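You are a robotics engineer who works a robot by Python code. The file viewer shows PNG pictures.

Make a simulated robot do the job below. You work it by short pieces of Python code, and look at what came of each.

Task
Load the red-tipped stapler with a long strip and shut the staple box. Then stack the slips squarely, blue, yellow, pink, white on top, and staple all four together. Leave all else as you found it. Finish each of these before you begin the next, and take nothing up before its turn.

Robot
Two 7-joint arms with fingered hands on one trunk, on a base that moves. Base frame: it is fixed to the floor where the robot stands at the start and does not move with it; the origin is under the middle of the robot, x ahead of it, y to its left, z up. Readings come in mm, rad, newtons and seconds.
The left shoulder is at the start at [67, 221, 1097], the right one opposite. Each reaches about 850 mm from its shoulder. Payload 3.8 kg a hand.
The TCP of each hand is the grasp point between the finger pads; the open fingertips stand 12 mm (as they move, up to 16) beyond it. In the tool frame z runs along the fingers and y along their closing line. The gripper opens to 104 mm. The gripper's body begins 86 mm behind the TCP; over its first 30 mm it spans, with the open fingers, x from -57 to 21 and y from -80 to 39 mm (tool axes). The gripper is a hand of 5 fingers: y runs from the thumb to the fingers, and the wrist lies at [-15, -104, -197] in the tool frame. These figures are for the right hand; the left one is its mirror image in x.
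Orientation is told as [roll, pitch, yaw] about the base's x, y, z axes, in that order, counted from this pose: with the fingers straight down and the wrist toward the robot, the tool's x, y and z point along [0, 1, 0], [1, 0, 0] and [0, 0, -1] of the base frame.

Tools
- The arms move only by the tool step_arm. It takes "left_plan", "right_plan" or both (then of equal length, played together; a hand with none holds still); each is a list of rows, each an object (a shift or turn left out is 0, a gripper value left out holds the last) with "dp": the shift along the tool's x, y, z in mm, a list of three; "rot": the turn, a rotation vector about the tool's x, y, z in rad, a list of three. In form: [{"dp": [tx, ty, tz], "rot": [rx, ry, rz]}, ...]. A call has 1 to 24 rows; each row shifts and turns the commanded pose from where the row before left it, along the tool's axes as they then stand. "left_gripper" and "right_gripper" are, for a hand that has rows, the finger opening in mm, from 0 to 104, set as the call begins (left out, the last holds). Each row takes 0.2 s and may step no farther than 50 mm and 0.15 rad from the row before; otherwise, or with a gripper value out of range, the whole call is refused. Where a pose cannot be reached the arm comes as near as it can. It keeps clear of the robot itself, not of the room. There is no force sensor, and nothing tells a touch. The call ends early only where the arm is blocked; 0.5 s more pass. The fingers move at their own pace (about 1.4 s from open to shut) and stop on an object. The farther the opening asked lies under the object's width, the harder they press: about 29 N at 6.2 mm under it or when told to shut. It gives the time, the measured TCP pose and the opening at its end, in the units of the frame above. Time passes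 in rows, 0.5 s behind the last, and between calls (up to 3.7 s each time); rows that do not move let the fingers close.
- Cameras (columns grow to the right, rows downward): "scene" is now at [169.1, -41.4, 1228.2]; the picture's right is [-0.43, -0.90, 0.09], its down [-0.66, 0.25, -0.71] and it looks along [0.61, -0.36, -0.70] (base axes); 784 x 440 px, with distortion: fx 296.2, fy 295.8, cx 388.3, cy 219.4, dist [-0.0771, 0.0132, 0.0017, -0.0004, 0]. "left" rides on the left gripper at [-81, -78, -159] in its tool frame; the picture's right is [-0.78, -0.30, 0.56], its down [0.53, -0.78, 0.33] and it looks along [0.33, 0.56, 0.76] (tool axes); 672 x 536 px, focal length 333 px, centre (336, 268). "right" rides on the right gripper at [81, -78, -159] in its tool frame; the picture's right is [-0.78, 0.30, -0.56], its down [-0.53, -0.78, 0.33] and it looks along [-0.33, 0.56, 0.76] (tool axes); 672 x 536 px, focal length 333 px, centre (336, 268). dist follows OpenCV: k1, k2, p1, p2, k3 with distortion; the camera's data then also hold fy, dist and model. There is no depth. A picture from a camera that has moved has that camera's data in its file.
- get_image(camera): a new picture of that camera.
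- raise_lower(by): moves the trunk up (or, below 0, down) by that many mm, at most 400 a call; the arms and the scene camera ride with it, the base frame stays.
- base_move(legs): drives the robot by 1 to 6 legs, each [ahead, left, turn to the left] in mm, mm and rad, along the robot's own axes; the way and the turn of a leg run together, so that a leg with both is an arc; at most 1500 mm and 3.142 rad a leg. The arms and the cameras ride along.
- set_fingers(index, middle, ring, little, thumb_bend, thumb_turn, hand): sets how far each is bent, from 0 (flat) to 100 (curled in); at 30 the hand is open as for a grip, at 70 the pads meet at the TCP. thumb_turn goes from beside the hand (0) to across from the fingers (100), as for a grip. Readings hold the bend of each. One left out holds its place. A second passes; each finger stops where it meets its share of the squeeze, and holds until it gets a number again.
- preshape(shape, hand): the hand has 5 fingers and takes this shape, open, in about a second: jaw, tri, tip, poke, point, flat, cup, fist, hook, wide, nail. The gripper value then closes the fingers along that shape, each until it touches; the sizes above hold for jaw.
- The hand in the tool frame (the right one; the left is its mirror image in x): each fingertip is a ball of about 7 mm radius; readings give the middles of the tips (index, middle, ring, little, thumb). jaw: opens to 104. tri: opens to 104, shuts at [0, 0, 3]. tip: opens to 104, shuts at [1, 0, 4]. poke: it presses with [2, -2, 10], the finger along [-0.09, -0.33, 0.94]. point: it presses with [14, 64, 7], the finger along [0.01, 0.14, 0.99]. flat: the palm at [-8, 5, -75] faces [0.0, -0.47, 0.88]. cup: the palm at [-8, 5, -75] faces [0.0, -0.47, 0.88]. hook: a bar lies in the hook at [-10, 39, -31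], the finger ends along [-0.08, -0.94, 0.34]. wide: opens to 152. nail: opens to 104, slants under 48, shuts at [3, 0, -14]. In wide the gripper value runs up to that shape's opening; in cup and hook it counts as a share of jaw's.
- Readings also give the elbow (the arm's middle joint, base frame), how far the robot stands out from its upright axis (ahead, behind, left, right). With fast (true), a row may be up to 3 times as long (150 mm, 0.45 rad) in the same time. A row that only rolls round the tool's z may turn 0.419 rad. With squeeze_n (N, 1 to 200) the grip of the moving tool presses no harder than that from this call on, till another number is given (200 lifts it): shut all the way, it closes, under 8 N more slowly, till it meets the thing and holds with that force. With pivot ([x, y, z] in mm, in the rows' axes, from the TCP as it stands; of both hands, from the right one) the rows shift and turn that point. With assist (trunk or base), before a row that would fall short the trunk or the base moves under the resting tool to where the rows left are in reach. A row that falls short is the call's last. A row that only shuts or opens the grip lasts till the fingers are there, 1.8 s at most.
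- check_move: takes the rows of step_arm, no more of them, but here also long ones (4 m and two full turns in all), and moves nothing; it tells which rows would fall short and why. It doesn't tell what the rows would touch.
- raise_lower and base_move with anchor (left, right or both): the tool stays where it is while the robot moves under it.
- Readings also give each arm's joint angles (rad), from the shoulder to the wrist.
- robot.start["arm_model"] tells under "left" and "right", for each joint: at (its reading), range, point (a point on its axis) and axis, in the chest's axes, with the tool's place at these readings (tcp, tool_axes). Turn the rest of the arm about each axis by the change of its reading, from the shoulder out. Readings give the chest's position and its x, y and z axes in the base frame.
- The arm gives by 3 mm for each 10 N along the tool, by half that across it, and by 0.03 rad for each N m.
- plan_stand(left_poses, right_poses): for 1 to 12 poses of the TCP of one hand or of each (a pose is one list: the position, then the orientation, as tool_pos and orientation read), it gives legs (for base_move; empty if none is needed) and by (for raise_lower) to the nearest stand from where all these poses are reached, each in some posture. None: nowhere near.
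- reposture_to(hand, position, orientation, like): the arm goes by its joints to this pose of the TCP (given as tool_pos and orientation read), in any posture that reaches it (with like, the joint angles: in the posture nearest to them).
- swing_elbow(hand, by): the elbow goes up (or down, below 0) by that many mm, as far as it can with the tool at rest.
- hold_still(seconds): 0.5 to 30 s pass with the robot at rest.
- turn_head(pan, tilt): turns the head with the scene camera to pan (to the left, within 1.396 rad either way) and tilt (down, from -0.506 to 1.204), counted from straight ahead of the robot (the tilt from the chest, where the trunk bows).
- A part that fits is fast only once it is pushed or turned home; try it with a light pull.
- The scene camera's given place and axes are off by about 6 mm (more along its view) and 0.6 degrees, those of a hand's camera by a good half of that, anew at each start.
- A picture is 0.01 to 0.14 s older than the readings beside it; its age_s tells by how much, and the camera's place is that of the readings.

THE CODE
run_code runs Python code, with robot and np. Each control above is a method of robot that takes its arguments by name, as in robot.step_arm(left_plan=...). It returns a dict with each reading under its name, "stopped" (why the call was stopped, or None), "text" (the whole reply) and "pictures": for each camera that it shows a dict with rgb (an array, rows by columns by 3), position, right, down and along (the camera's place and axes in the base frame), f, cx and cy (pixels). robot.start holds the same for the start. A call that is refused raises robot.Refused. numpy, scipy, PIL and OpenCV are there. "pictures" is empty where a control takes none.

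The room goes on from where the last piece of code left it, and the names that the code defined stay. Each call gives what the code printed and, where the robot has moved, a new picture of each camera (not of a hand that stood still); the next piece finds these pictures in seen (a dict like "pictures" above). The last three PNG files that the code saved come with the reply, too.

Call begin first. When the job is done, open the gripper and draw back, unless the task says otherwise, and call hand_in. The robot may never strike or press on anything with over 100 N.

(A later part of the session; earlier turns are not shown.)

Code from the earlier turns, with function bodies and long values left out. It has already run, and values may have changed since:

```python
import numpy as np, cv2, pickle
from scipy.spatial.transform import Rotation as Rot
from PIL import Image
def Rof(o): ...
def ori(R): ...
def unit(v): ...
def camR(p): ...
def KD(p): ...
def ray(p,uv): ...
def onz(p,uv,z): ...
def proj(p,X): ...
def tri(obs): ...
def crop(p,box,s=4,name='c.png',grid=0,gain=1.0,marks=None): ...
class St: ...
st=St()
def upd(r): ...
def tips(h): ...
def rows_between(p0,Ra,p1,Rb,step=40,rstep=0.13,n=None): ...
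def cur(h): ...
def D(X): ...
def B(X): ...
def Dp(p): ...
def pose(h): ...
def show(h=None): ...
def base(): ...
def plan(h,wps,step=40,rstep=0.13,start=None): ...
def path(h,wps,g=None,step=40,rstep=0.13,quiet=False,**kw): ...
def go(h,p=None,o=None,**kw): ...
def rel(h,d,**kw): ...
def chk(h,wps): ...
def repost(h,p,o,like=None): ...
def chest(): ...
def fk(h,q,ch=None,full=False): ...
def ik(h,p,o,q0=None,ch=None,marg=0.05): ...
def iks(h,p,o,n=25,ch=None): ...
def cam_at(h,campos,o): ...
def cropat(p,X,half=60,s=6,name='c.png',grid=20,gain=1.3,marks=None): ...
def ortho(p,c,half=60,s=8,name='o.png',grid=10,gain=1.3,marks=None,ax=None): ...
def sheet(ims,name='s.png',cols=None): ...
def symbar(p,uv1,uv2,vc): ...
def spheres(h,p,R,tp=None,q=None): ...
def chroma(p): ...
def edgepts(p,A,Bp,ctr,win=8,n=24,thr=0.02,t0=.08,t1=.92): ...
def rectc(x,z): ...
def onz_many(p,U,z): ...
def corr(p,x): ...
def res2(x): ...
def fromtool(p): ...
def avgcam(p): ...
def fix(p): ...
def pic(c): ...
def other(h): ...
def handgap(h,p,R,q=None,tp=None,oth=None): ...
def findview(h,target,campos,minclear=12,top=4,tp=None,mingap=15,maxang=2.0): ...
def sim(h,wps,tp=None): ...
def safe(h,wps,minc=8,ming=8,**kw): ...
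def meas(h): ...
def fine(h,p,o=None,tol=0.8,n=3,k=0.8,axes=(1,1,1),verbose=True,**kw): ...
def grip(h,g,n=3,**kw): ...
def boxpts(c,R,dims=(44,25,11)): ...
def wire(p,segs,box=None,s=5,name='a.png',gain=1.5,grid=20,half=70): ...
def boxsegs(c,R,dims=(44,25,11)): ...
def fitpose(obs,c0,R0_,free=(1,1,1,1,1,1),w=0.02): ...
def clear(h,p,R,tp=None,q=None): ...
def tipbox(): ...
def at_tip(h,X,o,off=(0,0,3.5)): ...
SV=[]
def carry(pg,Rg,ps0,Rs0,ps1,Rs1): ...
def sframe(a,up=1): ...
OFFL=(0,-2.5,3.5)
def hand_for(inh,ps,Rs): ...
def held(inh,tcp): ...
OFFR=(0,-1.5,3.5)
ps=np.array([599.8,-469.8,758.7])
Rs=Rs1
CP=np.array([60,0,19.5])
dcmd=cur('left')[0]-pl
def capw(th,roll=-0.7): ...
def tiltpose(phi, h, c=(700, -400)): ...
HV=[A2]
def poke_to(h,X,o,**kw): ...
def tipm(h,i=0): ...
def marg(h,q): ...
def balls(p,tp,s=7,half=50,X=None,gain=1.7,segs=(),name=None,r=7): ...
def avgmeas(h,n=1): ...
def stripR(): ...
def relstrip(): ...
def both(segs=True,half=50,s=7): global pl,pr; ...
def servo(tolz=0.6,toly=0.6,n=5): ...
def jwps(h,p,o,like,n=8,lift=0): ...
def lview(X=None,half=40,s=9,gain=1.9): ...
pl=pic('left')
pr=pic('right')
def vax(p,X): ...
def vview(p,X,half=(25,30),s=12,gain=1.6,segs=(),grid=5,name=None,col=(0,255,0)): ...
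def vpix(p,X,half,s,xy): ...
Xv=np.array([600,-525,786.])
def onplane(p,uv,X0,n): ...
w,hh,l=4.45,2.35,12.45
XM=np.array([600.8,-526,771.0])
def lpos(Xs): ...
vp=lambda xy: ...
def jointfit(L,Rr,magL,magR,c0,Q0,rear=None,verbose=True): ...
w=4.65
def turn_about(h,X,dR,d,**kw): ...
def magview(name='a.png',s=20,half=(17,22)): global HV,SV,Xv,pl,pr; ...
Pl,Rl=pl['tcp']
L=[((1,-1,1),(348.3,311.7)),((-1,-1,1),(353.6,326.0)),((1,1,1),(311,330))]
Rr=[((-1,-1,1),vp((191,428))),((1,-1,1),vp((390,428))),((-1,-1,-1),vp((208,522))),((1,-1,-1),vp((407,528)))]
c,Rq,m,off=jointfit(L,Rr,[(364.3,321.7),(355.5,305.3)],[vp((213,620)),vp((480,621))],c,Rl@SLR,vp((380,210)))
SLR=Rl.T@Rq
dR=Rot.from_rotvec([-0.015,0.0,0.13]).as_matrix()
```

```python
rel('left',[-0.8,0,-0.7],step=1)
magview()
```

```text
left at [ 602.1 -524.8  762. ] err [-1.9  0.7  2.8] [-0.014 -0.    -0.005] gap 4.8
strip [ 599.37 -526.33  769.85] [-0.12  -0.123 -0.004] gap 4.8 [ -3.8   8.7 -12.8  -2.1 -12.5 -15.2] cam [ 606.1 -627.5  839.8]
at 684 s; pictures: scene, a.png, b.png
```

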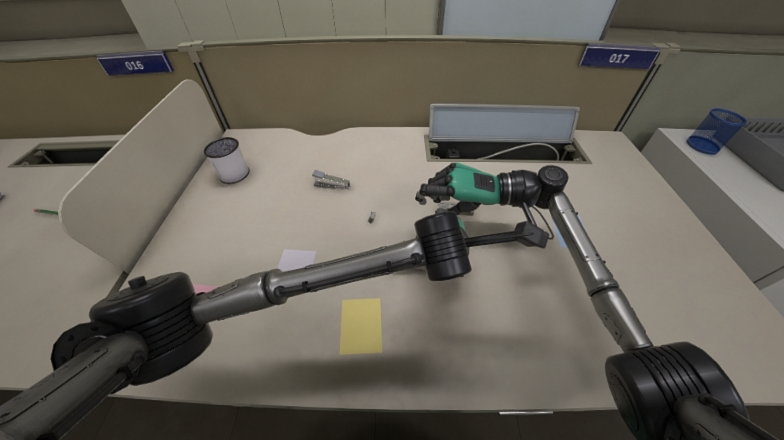

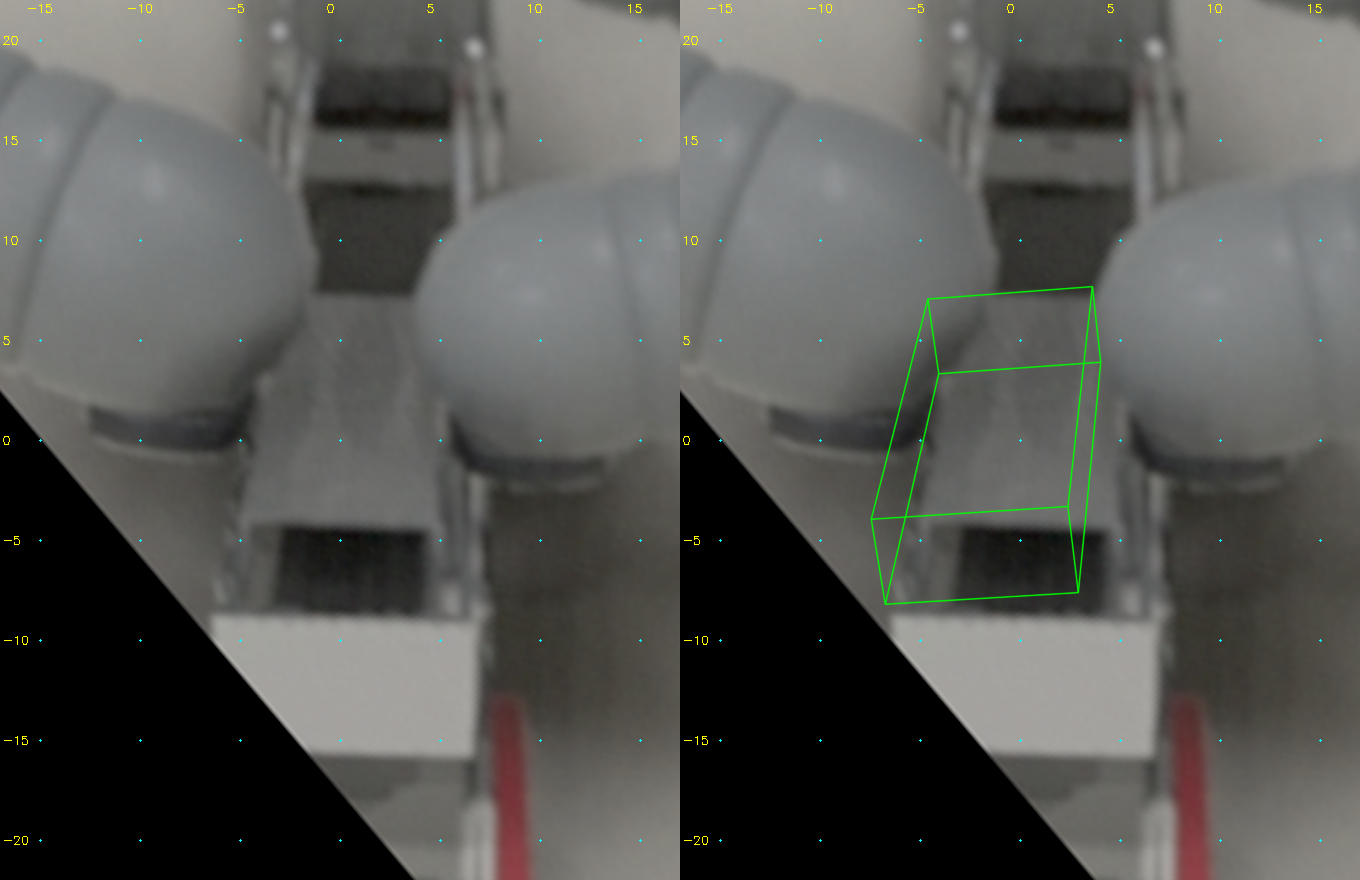

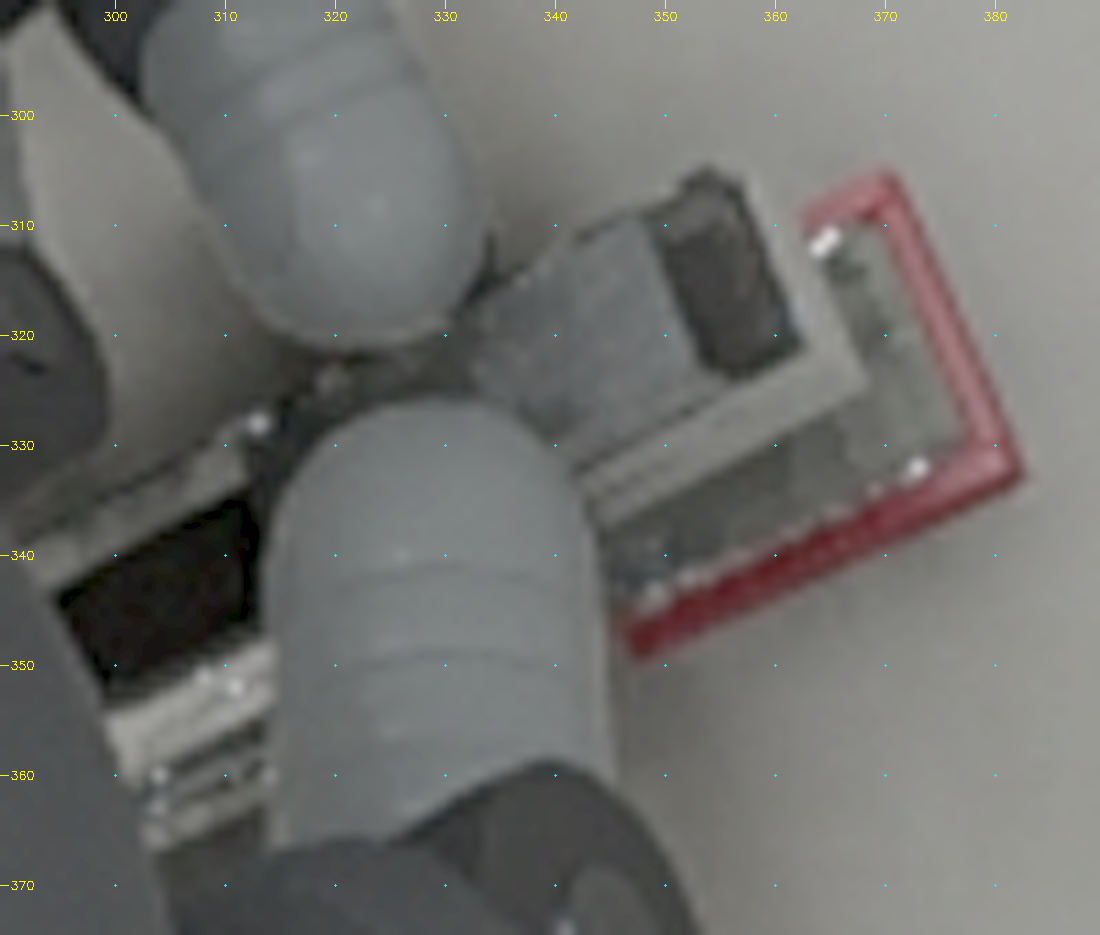

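```python
grip('left',14,3)
pr=pic('right'); a=vview(pr,Xv,HV,SV)
rel('left',[0,0,25],step=8)
pl=pic('left'); pr=pic('right'); b=vview(pr,Xv,HV,SV)
sheet([a,b],'a.png')
cropat(pl,XM,55,10,'b.png',10,1.9);
```

```text
left gap 14.2 idx [-3.7, 15.1, -13.5] thumb [-3.3, -14.9, -14.2] pos [ 602.2 -524.7  762.1]
left at [ 602.8 -524.3  787. ] err [-1.2  1.2  2.8] [-0.014 -0.    -0.005] gap 14.2
at 687 s; pictures: scene, left, a.png, b.png
```

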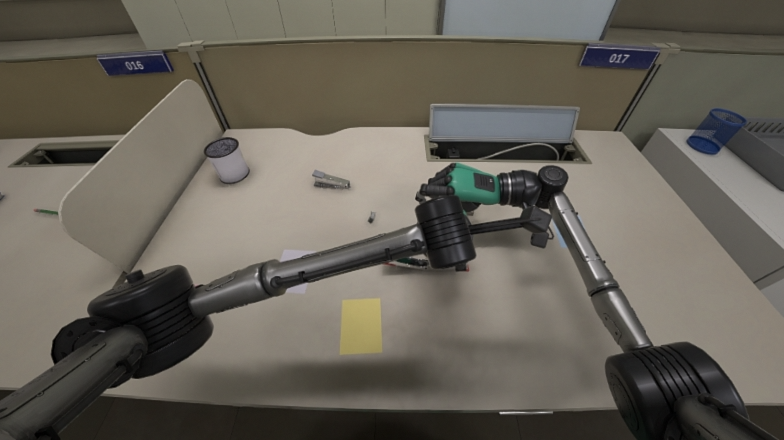

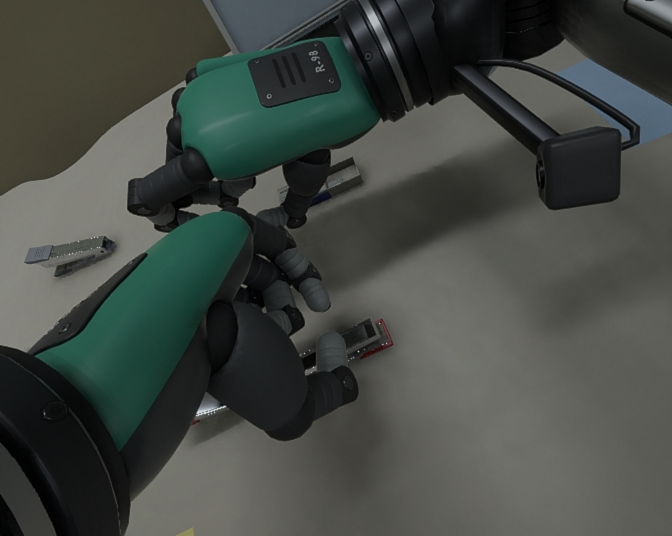

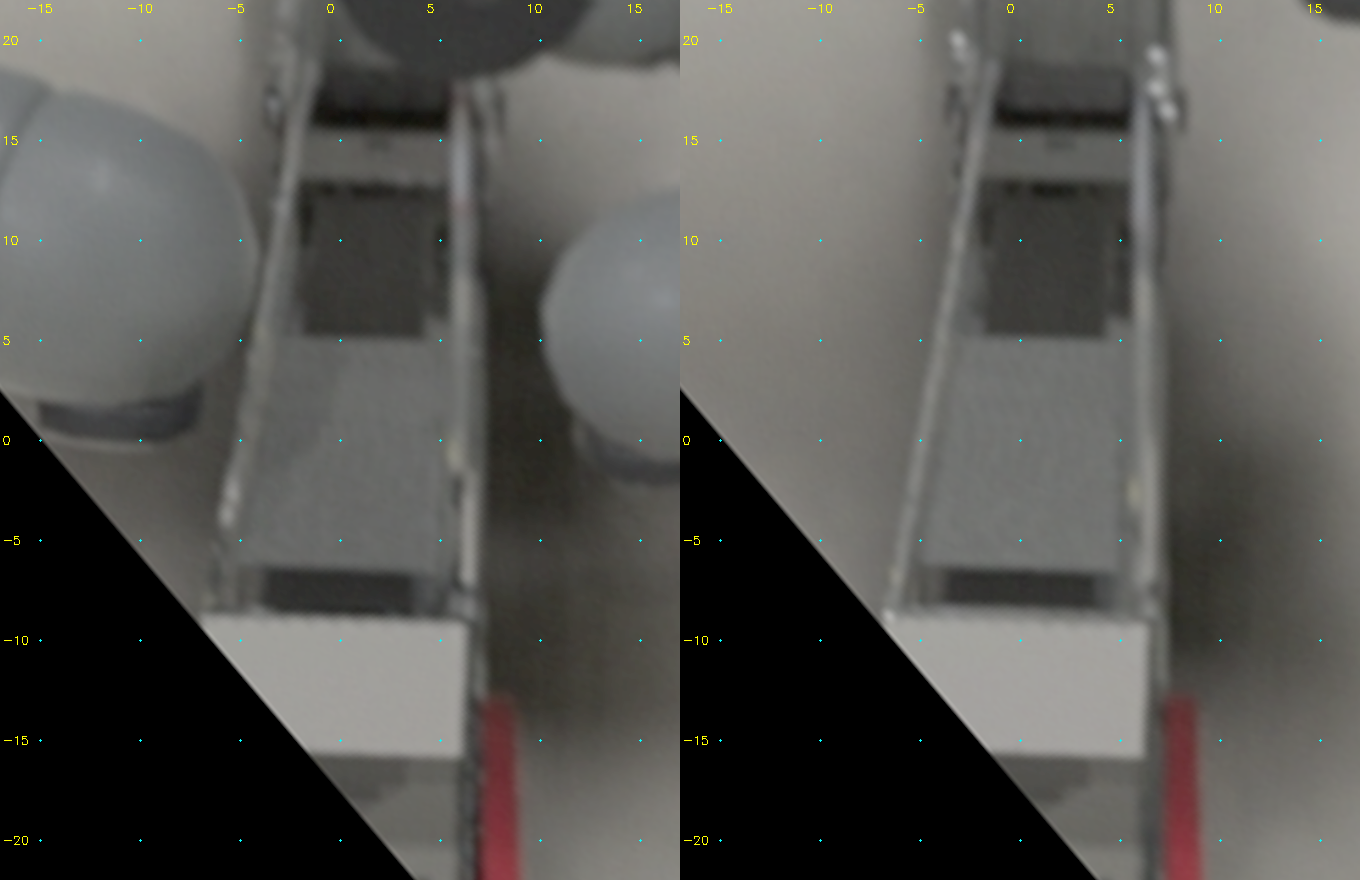

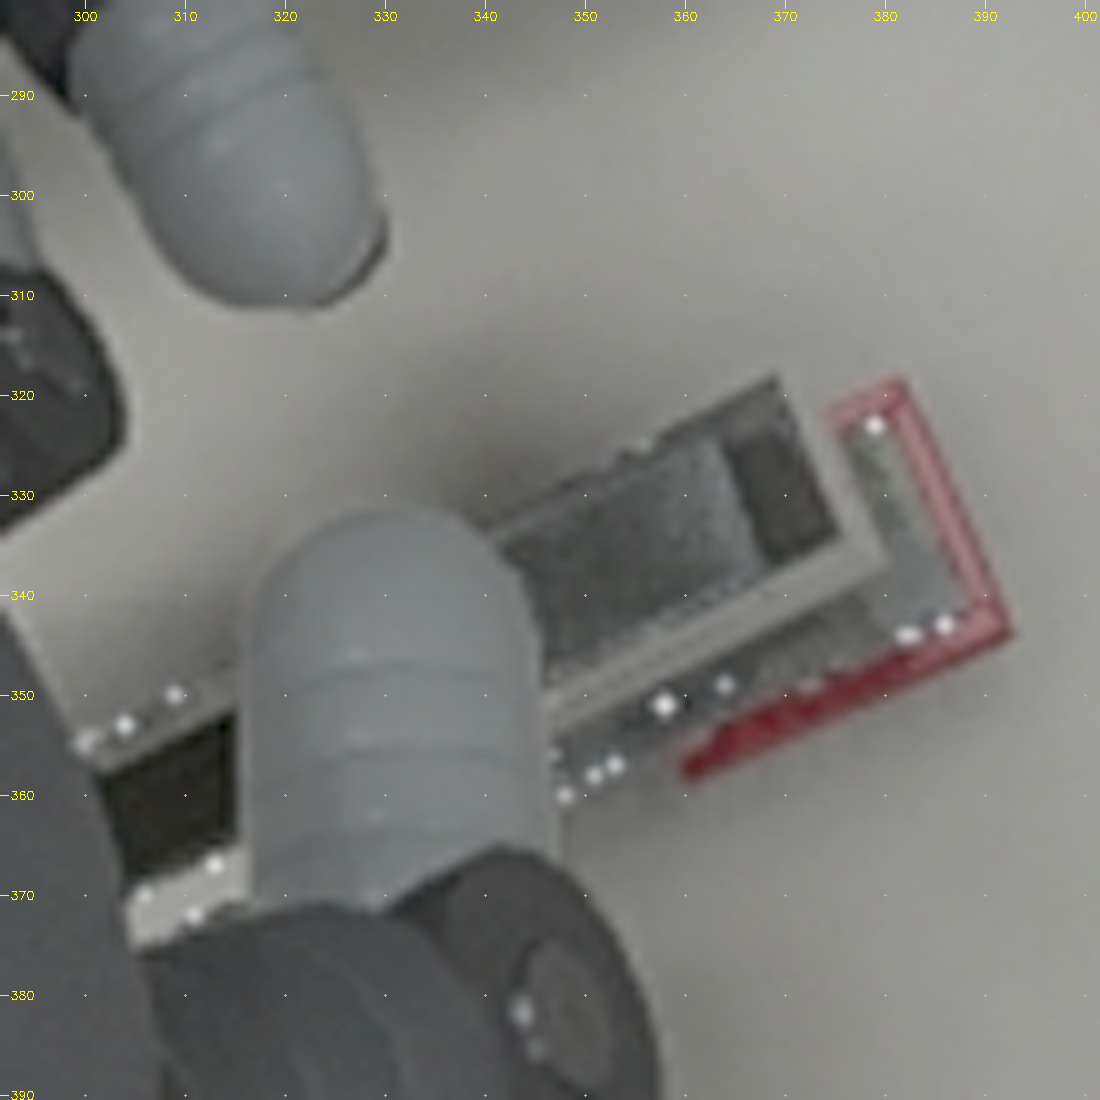

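```python
print(ps,Rs,CP,dcmd)
for th in (148,90,0): 
    p_,o_=capw(th,-0.55); print(th,p_,o_ if np.ndim(o_)==1 else ori(o_))
ok=safe('right',[((730,-520,850),None),((680,-680,870),Rof([0.3,-0.2,0.7])),((600,-640,830),Rof([0.55,0,0]))],minc=20,ming=10)
V=findview('left',(600,-522,768),(520,-505,850),minclear=30,maxang=1.5,mingap=20,top=4)
for v in V: print(v)
```

```text
[ 599.8 -469.8  758.7] [[ 0.  1.  0.]
 [-1.  0.  0.]
 [ 0.  0.  1.]] [60.   0.  19.5] [ 1.71  -0.309 -0.045]
148 [ 604.01  -407.064  776.897] [-0.55, 0, 0]
90 [ 604.01  -448.78   821.638] [-0.55, 0, 0]
0 [ 604.01  -528.28   781.138] [-0.55, 0, 0]
right at [ 603.2 -639.8  829.3] err [ 3.2  0.2 -0.7] [-0.001 -0.008 -0.006] gap 34.9
(0.75, array([ 675.5, -404. ,  790.5]), array([ 0.651, -0.21 , -0.473]), (580, 120), 38, 112, array([ 1.37,  0.35, -1.66,  1.82,  0.1 , -1.55,  0.95]))
(0.79, array([ 697.7, -456.6,  786.7]), array([ 0.471, -0.427, -0.634]), (560, 270), 32, 112, array([ 1.3 ,  0.41, -1.63,  1.79, -0.09, -1.18,  1.08]))
(0.89, array([ 690.2, -420.1,  808.2]), array([ 0.786, -0.161, -0.64 ]), (580, 120), 54, 112, array([ 1.45,  0.31, -1.71,  1.78,  0.12, -1.49,  0.8 ]))
(0.91, array([ 705. , -474.3,  797.5]), array([ 0.603, -0.356, -0.827]), (560, 270), 43, 112, array([ 1.36,  0.37, -1.66,  1.76, -0.03, -1.1 ,  0.91]))
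at 691 s; pictures: scene, right
```

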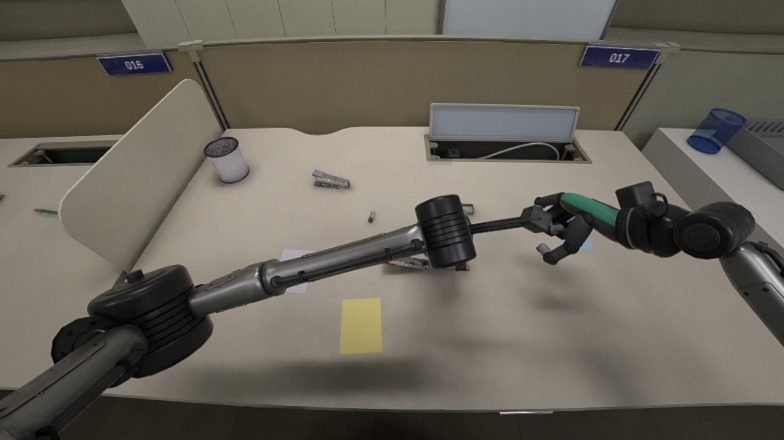

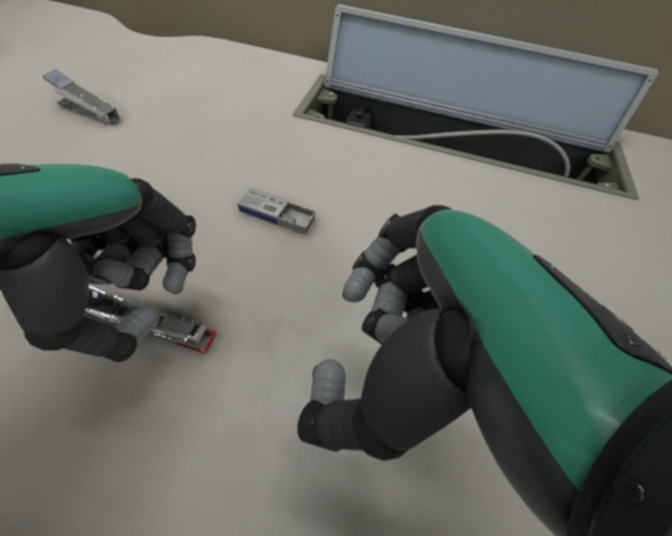

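```python
v=V[1]
ok=safe('left',[((610,-520,825),None),(v[1]+[0,0,30],Rof(v[2])),(v[1],Rof(v[2]))],minc=25,ming=15)
pl=pic('left'); print(pl['position'])
a=vview(pl,(600,-505,766),(62,22),11,gain=1.9,grid=10)
Image.fromarray(a).save('a.png')
```

```text
left at [ 697.5 -454.5  787.9] err [-0.2  2.1  1.2] [-0.014  0.004 -0.006] gap 14.2
[ 516.831 -502.21   852.938]
at 694 s; pictures: scene, left, a.png
```

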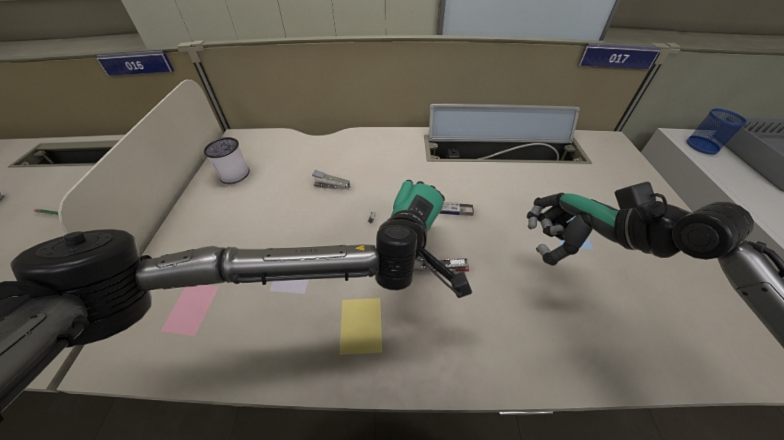

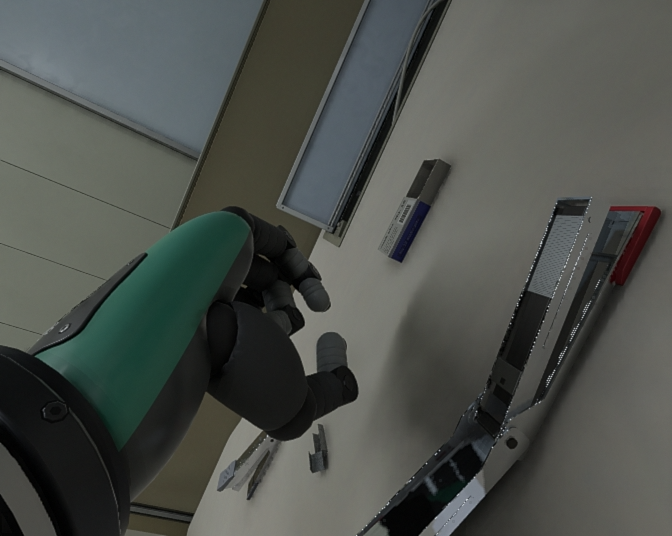

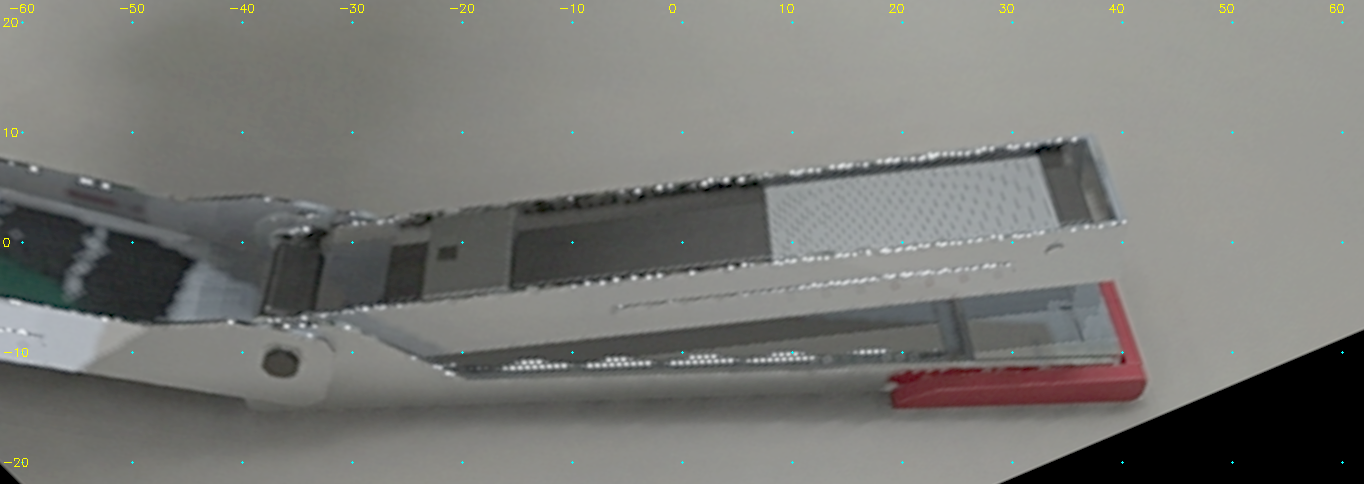

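```python
rel('left',[0,0,50])
upd(robot.preshape(shape='tip',hand='left')); upd(robot.preshape(shape='tip',hand='right'))
grip('left',34,2); grip('right',36,2)
pc,oc=capw(148,-0.55); pc=pc-dcmd
ok=safe('left',[((650,-400,850),Rof([-0.1,-0.1,-0.3])),(pc+[0,12,35],Rof(oc))],minc=20,ming=15)
pb=at_tip('right',ps+Rs@np.array([70,0,1.8]),[0.55,0,0],OFFR); print(pb)
if ok: ok=safe('right',[(pb+[0,-15,28],Rof([0.55,0,0]))],minc=15,ming=15)
if ok:
    fine('right',pb,[0.55,0,0],tol=0.9,n=2,step=10)
    fine('left',pc,oc,tol=0.9,n=2,step=10)
pl=pic('left'); pr=pic('right')
Xc=ps+Rs@Rot.from_euler('y',-np.radians(148)).as_matrix()@CP
sheet([cropat(pl,Xc,70,5,None,20,1.8),cropat(pr,ps+Rs@np.array([70,0,1.8]),70,5,None,20,1.6)],'a.png')
```

```text
left at [ 695.5 -453.4  840.6] err [-2.2  3.2  3.9] [-0.011  0.005 -0.004] gap 14.2
left gap 33.9 idx [-0.8, 23.9, 3.9] thumb [0.0, -24.9, 2.5] pos [ 695.6 -453.5  840.9]
right gap 36.2 idx [0.2, 25.3, 3.7] thumb [0.4, -26.0, 3.2] pos [ 601.9 -640.1  829.9]
left at [ 602.8 -394.1  813.5] err [0.5 0.6 1.6] [-0.011  0.    -0.006] gap 33.9
[ 601.3   -541.629  763.484]
right at [ 603.7 -555.   792. ] err [2.4 1.6 0.5] [-0.001 -0.004 -0.005] gap 36.2
right at [ 604. -540.  763.] err [ 2.7  1.7 -0.5] [-0.001 -0.006 -0.003] gap 36.2
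right fine [ 601.9 -541.1  764.3] err [0.6 0.5 0.8] [-0.    -0.005 -0.003] it 1 cmd [ 599.8 -543.1  764. ]
left at [ 599.8 -406.7  780.3] err [-2.5  0.1  3.4] [-0.01   0.003 -0.002] gap 33.9
left fine [ 602.3 -407.6  777.3] err [-0.  -0.9  0.3] [-0.011  0.003  0.001] it 2 cmd [ 602.7 -406.9  775. ]
at 710 s; pictures: scene, right, left, a.png
```

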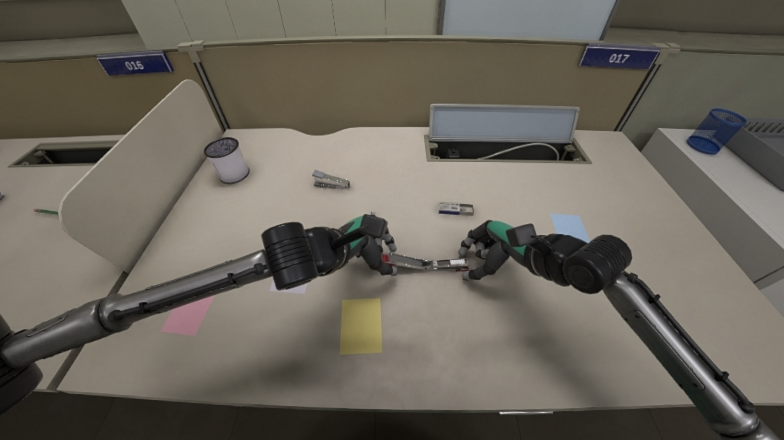

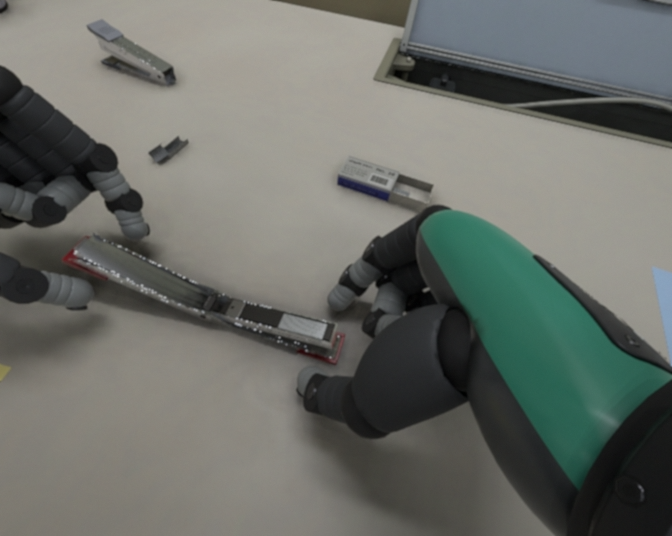

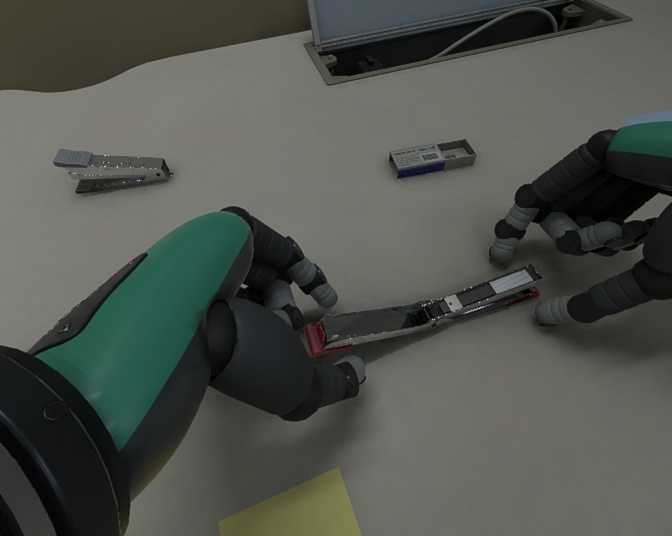

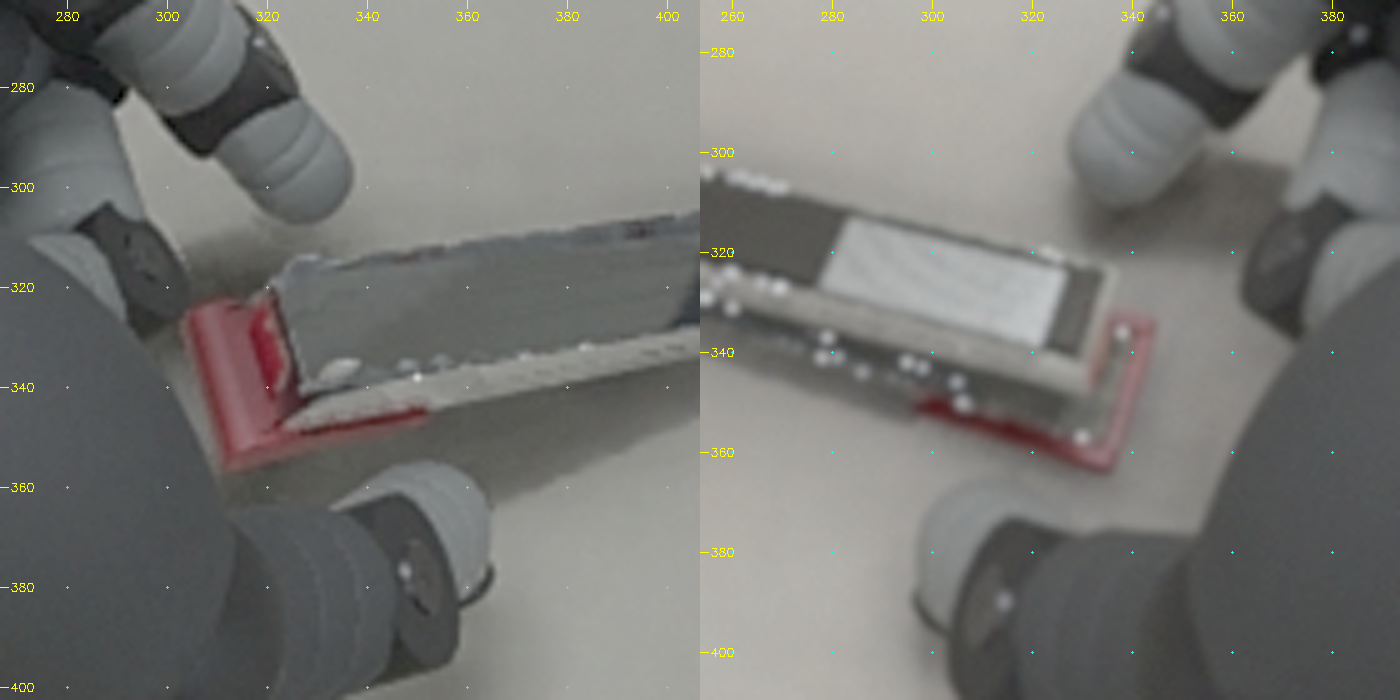

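```python
grip('right',0,5,squeeze_n=10)
grip('left',0,5,squeeze_n=10)
dcmd=cur('left')[0]-pc; print(dcmd)
def caproll(th): return -0.7+0.15*max(0,(th-110)/38)
def capwp(ths): return [capw(t,caproll(t)) for t in ths]
path('left',capwp(range(142,89,-6)),step=10)
print(st.r['left_finger_gap'],st.r['right_finger_gap'])
pl=pic('left'); pr=pic('right')
cropat(pr,(600,-490,790),130,4,'a.png',0,1.6);
```

```text
right gap 9.1 idx [1.2, 9.2, 5.2] thumb [-0.7, -12.7, 3.1] pos [ 601.6 -541.7  764.3]
left gap 13.7 idx [-0.8, 12.4, 3.9] thumb [0.0, -14.4, 3.3] pos [ 602.1 -407.2  776.6]
[ 0.388 -0.171 -1.949]
left at [ 600.9 -444.7  821.9] err [-1.8 -0.6  4. ] [-0.014  0.004 -0.002] gap 13.3
13.3 9.1
at 718 s; pictures: scene, right, left, a.png
```

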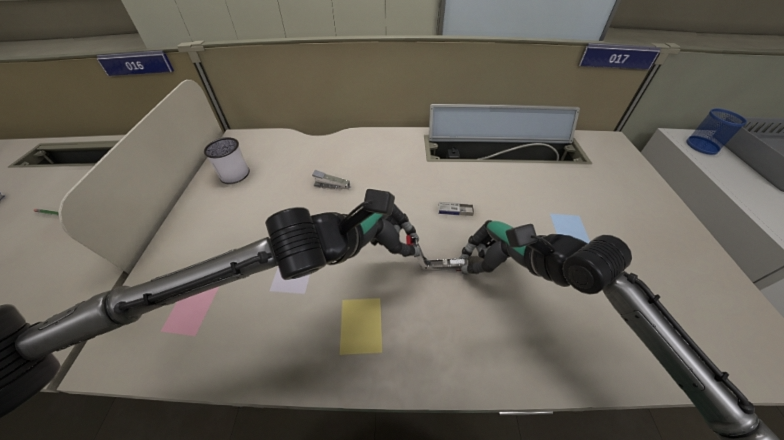

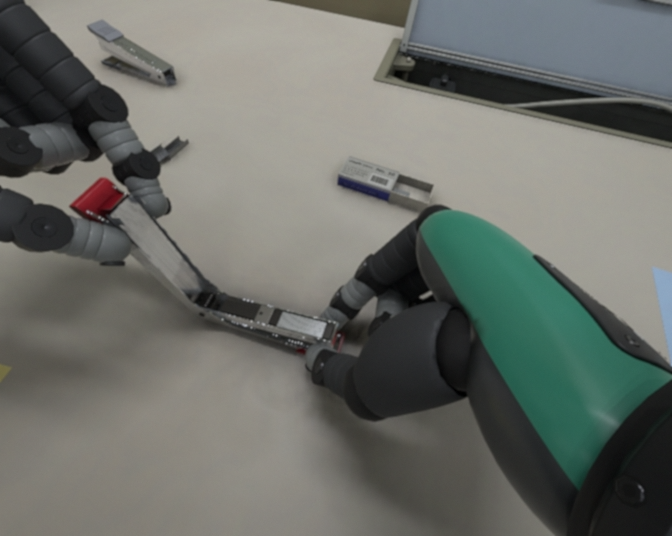

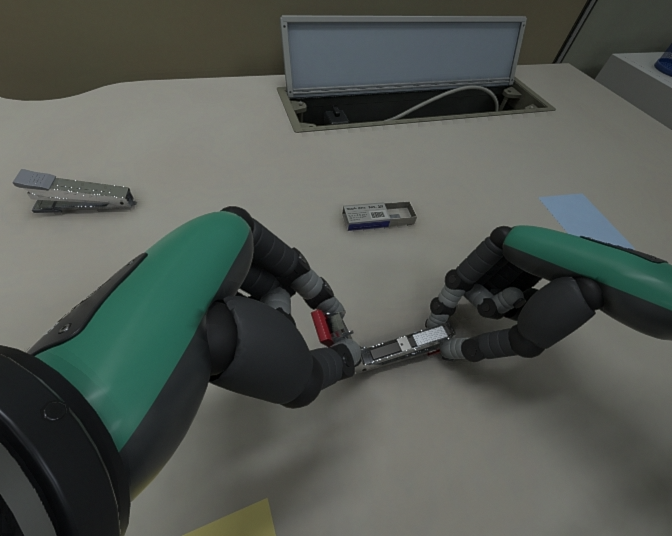

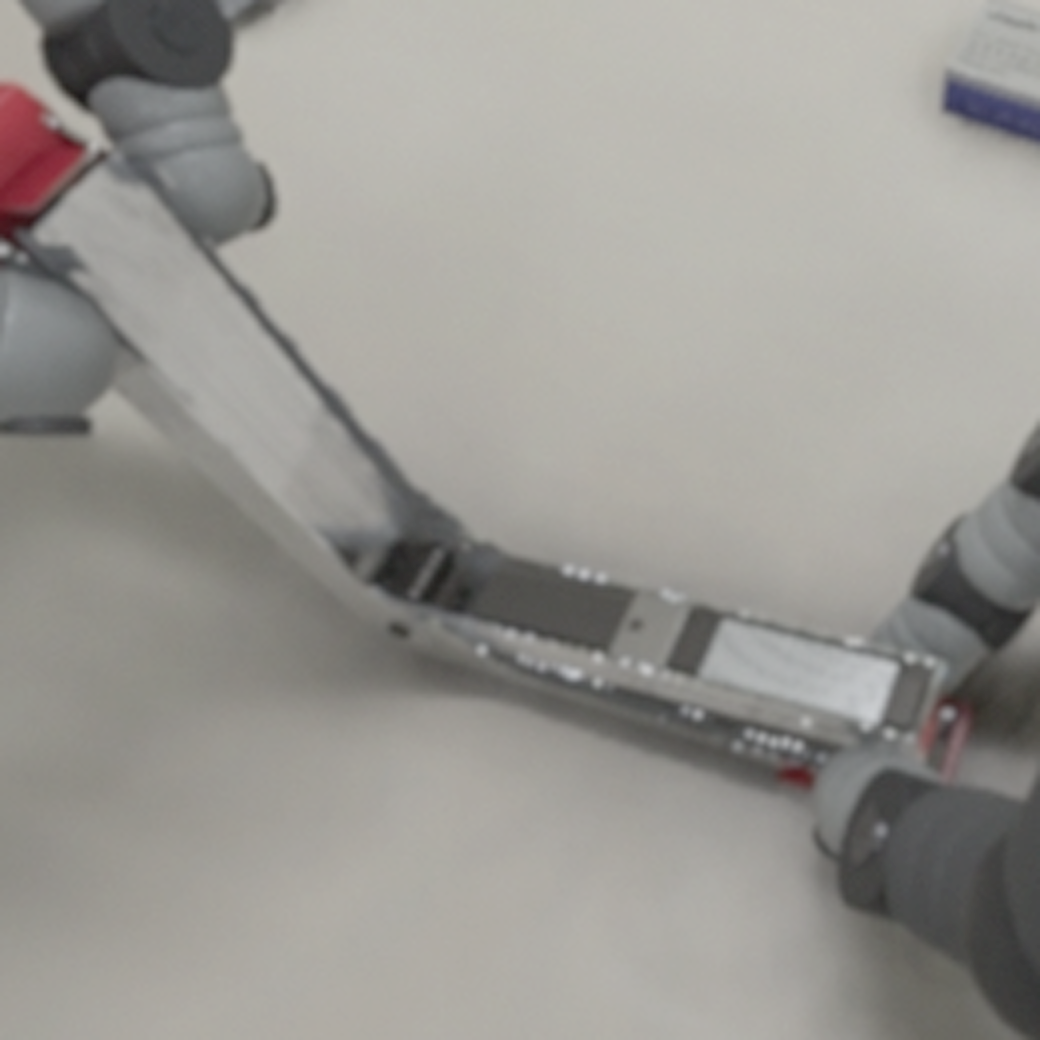

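```python
path('left',capwp(range(88,24,-6)),step=10)
print(st.r['left_finger_gap'],st.r['right_finger_gap']); show()
pl=pic('left'); pr=pic('right'); pS=pic('scene')
sheet([cropat(pr,(600,-510,780),85,4,None,0,1.6),cropat(pl,(600,-510,780),85,4,None,0,1.8)],'a.png');
```

```text
left at [ 601.3 -509.8  808.2] err [-1.4  1.7  3.4] [-0.012  0.004 -0.003] gap 15.7
15.7 9.1
left [ 601.3 -509.8  808.2] [-0.712  0.004 -0.003] gap 15.7 tip q [ 0.97  0.55 -1.23  2.02  0.36 -0.98  1.67] elb [385. -61. 912.]
right [ 601.7 -541.9  764.2] [ 0.549 -0.006 -0.003] gap 9.1 tip q [ 0.13  0.7  -0.24  2.17  0.7  -0.99  0.75] elb [ 212. -813.  866.]
at 720 s; pictures: scene, left, a.png
```

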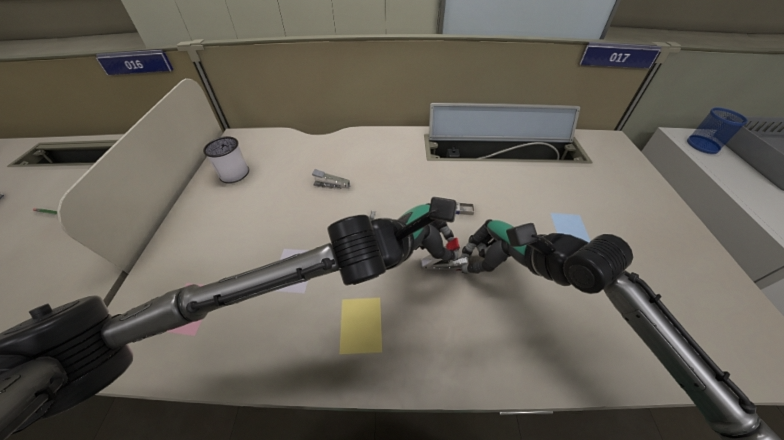

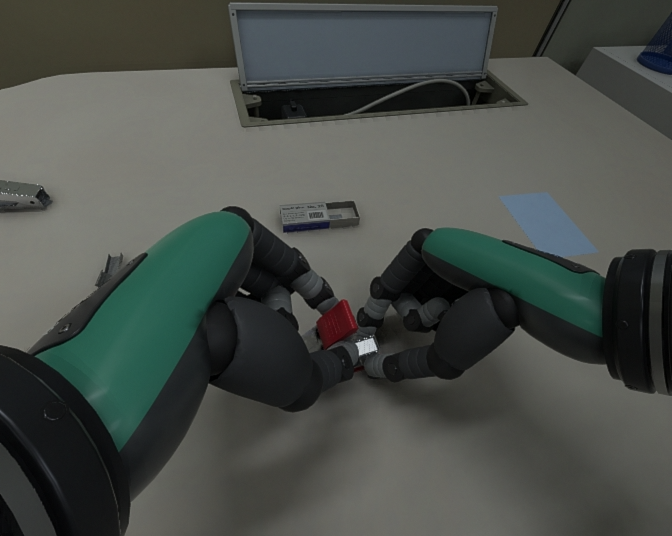

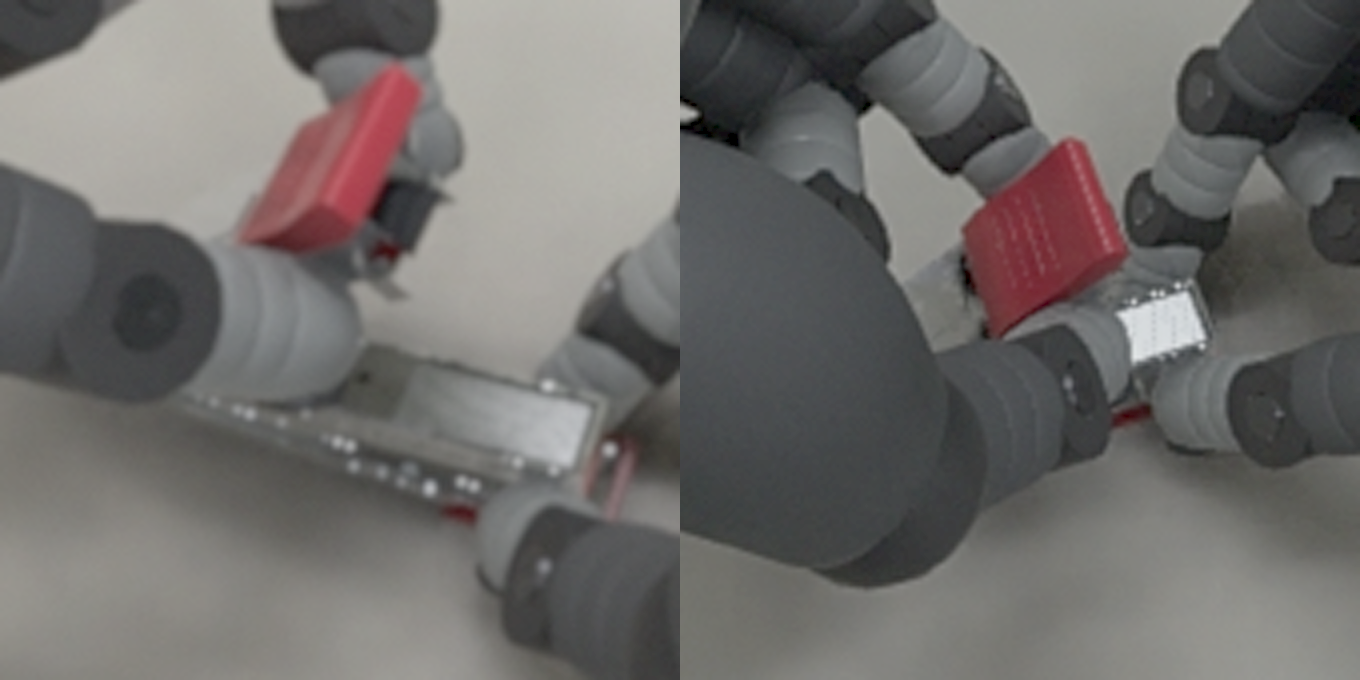

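```python
path('left',capwp(range(24,-1,-4)),step=5)
def capang():
    P,R=meas('left'); X=P+R@np.array(OFFL); d=Rs.T@(X-ps); return round(np.degrees(np.arctan2(d[2],d[0])-np.arctan2(CP[2],CP[0])),1),d.round(1)
print(capang(),st.r['left_finger_gap'],st.r['right_finger_gap'],st.r['left_fingertips'][0],st.r['left_fingertips'][4])
pl=pic('left'); pr=pic('right'); pS=pic('scene')
sheet([cropat(pr,(600,-520,775),70,5,None,0,1.6),cropat(pl,(600,-520,775),70,5,None,0,1.8)],'a.png');
```

```text
left at [ 601.7 -527.9  783.2] err [-1.  -0.2  4.3] [-0.014  0.005 -0.002] gap 14.5
(np.float64(2.2), array([60. , -0.4, 22.1])) 14.5 6.6 [-1.3, 11.8, 3.8] [0.1, -16.3, 3.3]
at 722 s; pictures: scene, left, a.png
```

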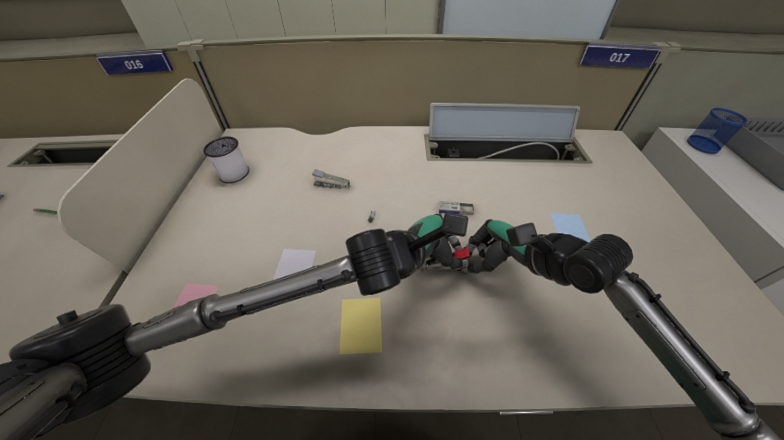

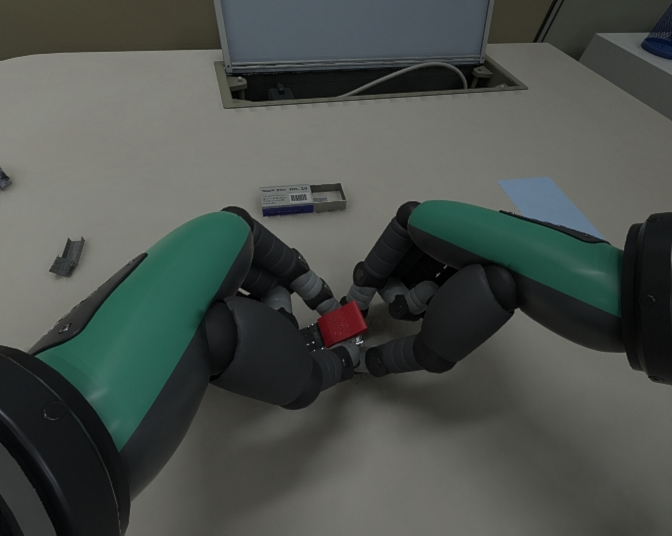

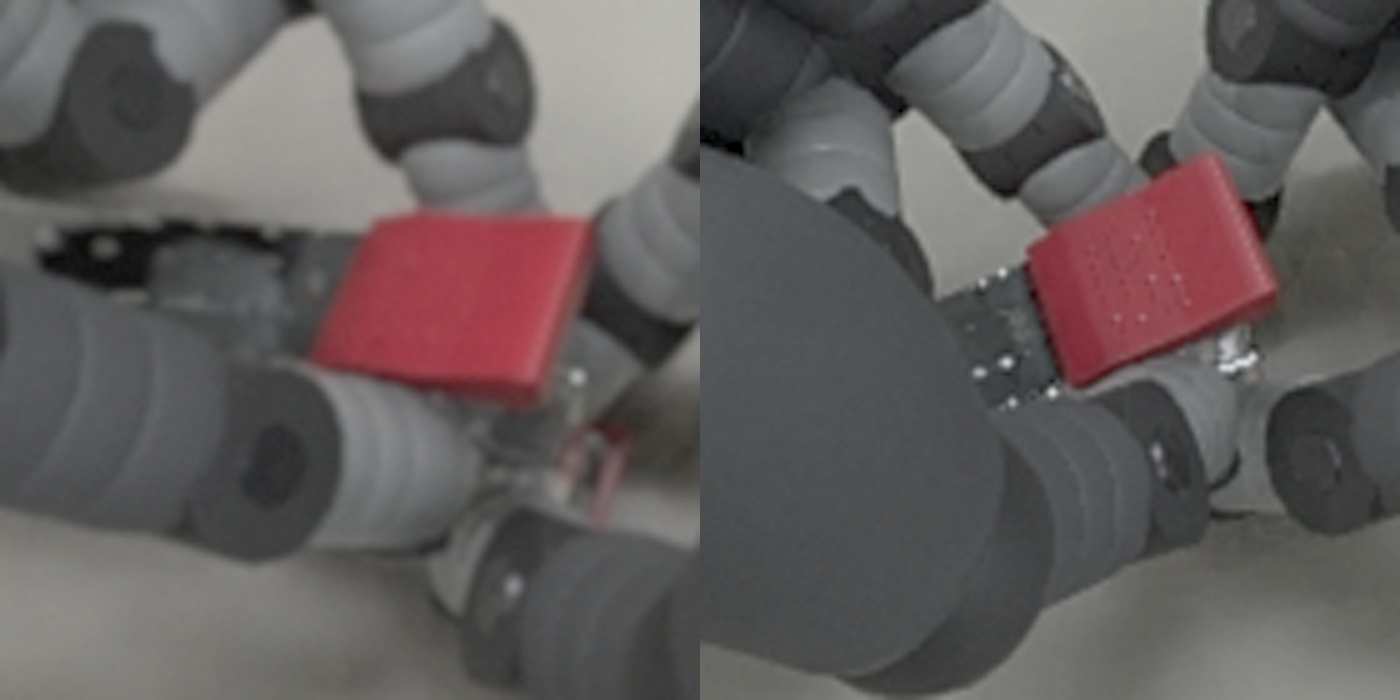

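```python
for t in (-2,-3.5,-5):
    path('left',capwp([t]),step=5,quiet=True)
    a,d=capang(); print(t,a,d,st.r['left_finger_gap'],st.r['right_finger_gap'],st.r['left_fingertips'][0],st.r['left_fingertips'][4])
    if a<-1.2: break
pr=pic('right'); a=cropat(pr,(600,-520,775),70,5,None,0,1.6)
grip('left',36,3); grip('right',36,3)
pr=pic('right'); b=cropat(pr,(600,-520,775),70,5,None,0,1.6)
sheet([a,b],'a.png')
```

```text
left at [ 602.9 -528.6  781.6] err [ 0.2 -0.2  4.8] [-0.014  0.005 -0.002] gap 14.1
-2 0.8 [60.2  0.7 20.5] 14.1 6.6 [-1.3, 11.8, 3.8] [-0.7, -15.0, 1.9]
left at [ 602.8 -528.9  780.2] err [ 0.2 -0.1  5. ] [-0.014  0.005 -0.002] gap 14.1
-3.5 -1.0 [61.7  0.5 18.9] 14.1 6.6 [-1.3, 11.8, 3.8] [-0.7, -15.0, 1.9]
left at [ 602.4 -529.3  778.8] err [-0.3 -0.1  5.2] [-0.014  0.003 -0.002] gap 12.7
-5 -2.0 [61.   0.3 17.5] 12.7 8.3 [-1.3, 11.8, 3.8] [-0.7, -15.0, 1.9]
left gap 38.1 idx [-0.1, 25.0, 3.8] thumb [0.2, -25.6, 2.5] pos [ 602.4 -530.   776.1]
right gap 40.0 idx [0.5, 26.0, 3.7] thumb [0.0, -28.8, 2.7] pos [ 603.1 -542.1  763.3]
at 729 s; pictures: scene, right, left, a.png
```

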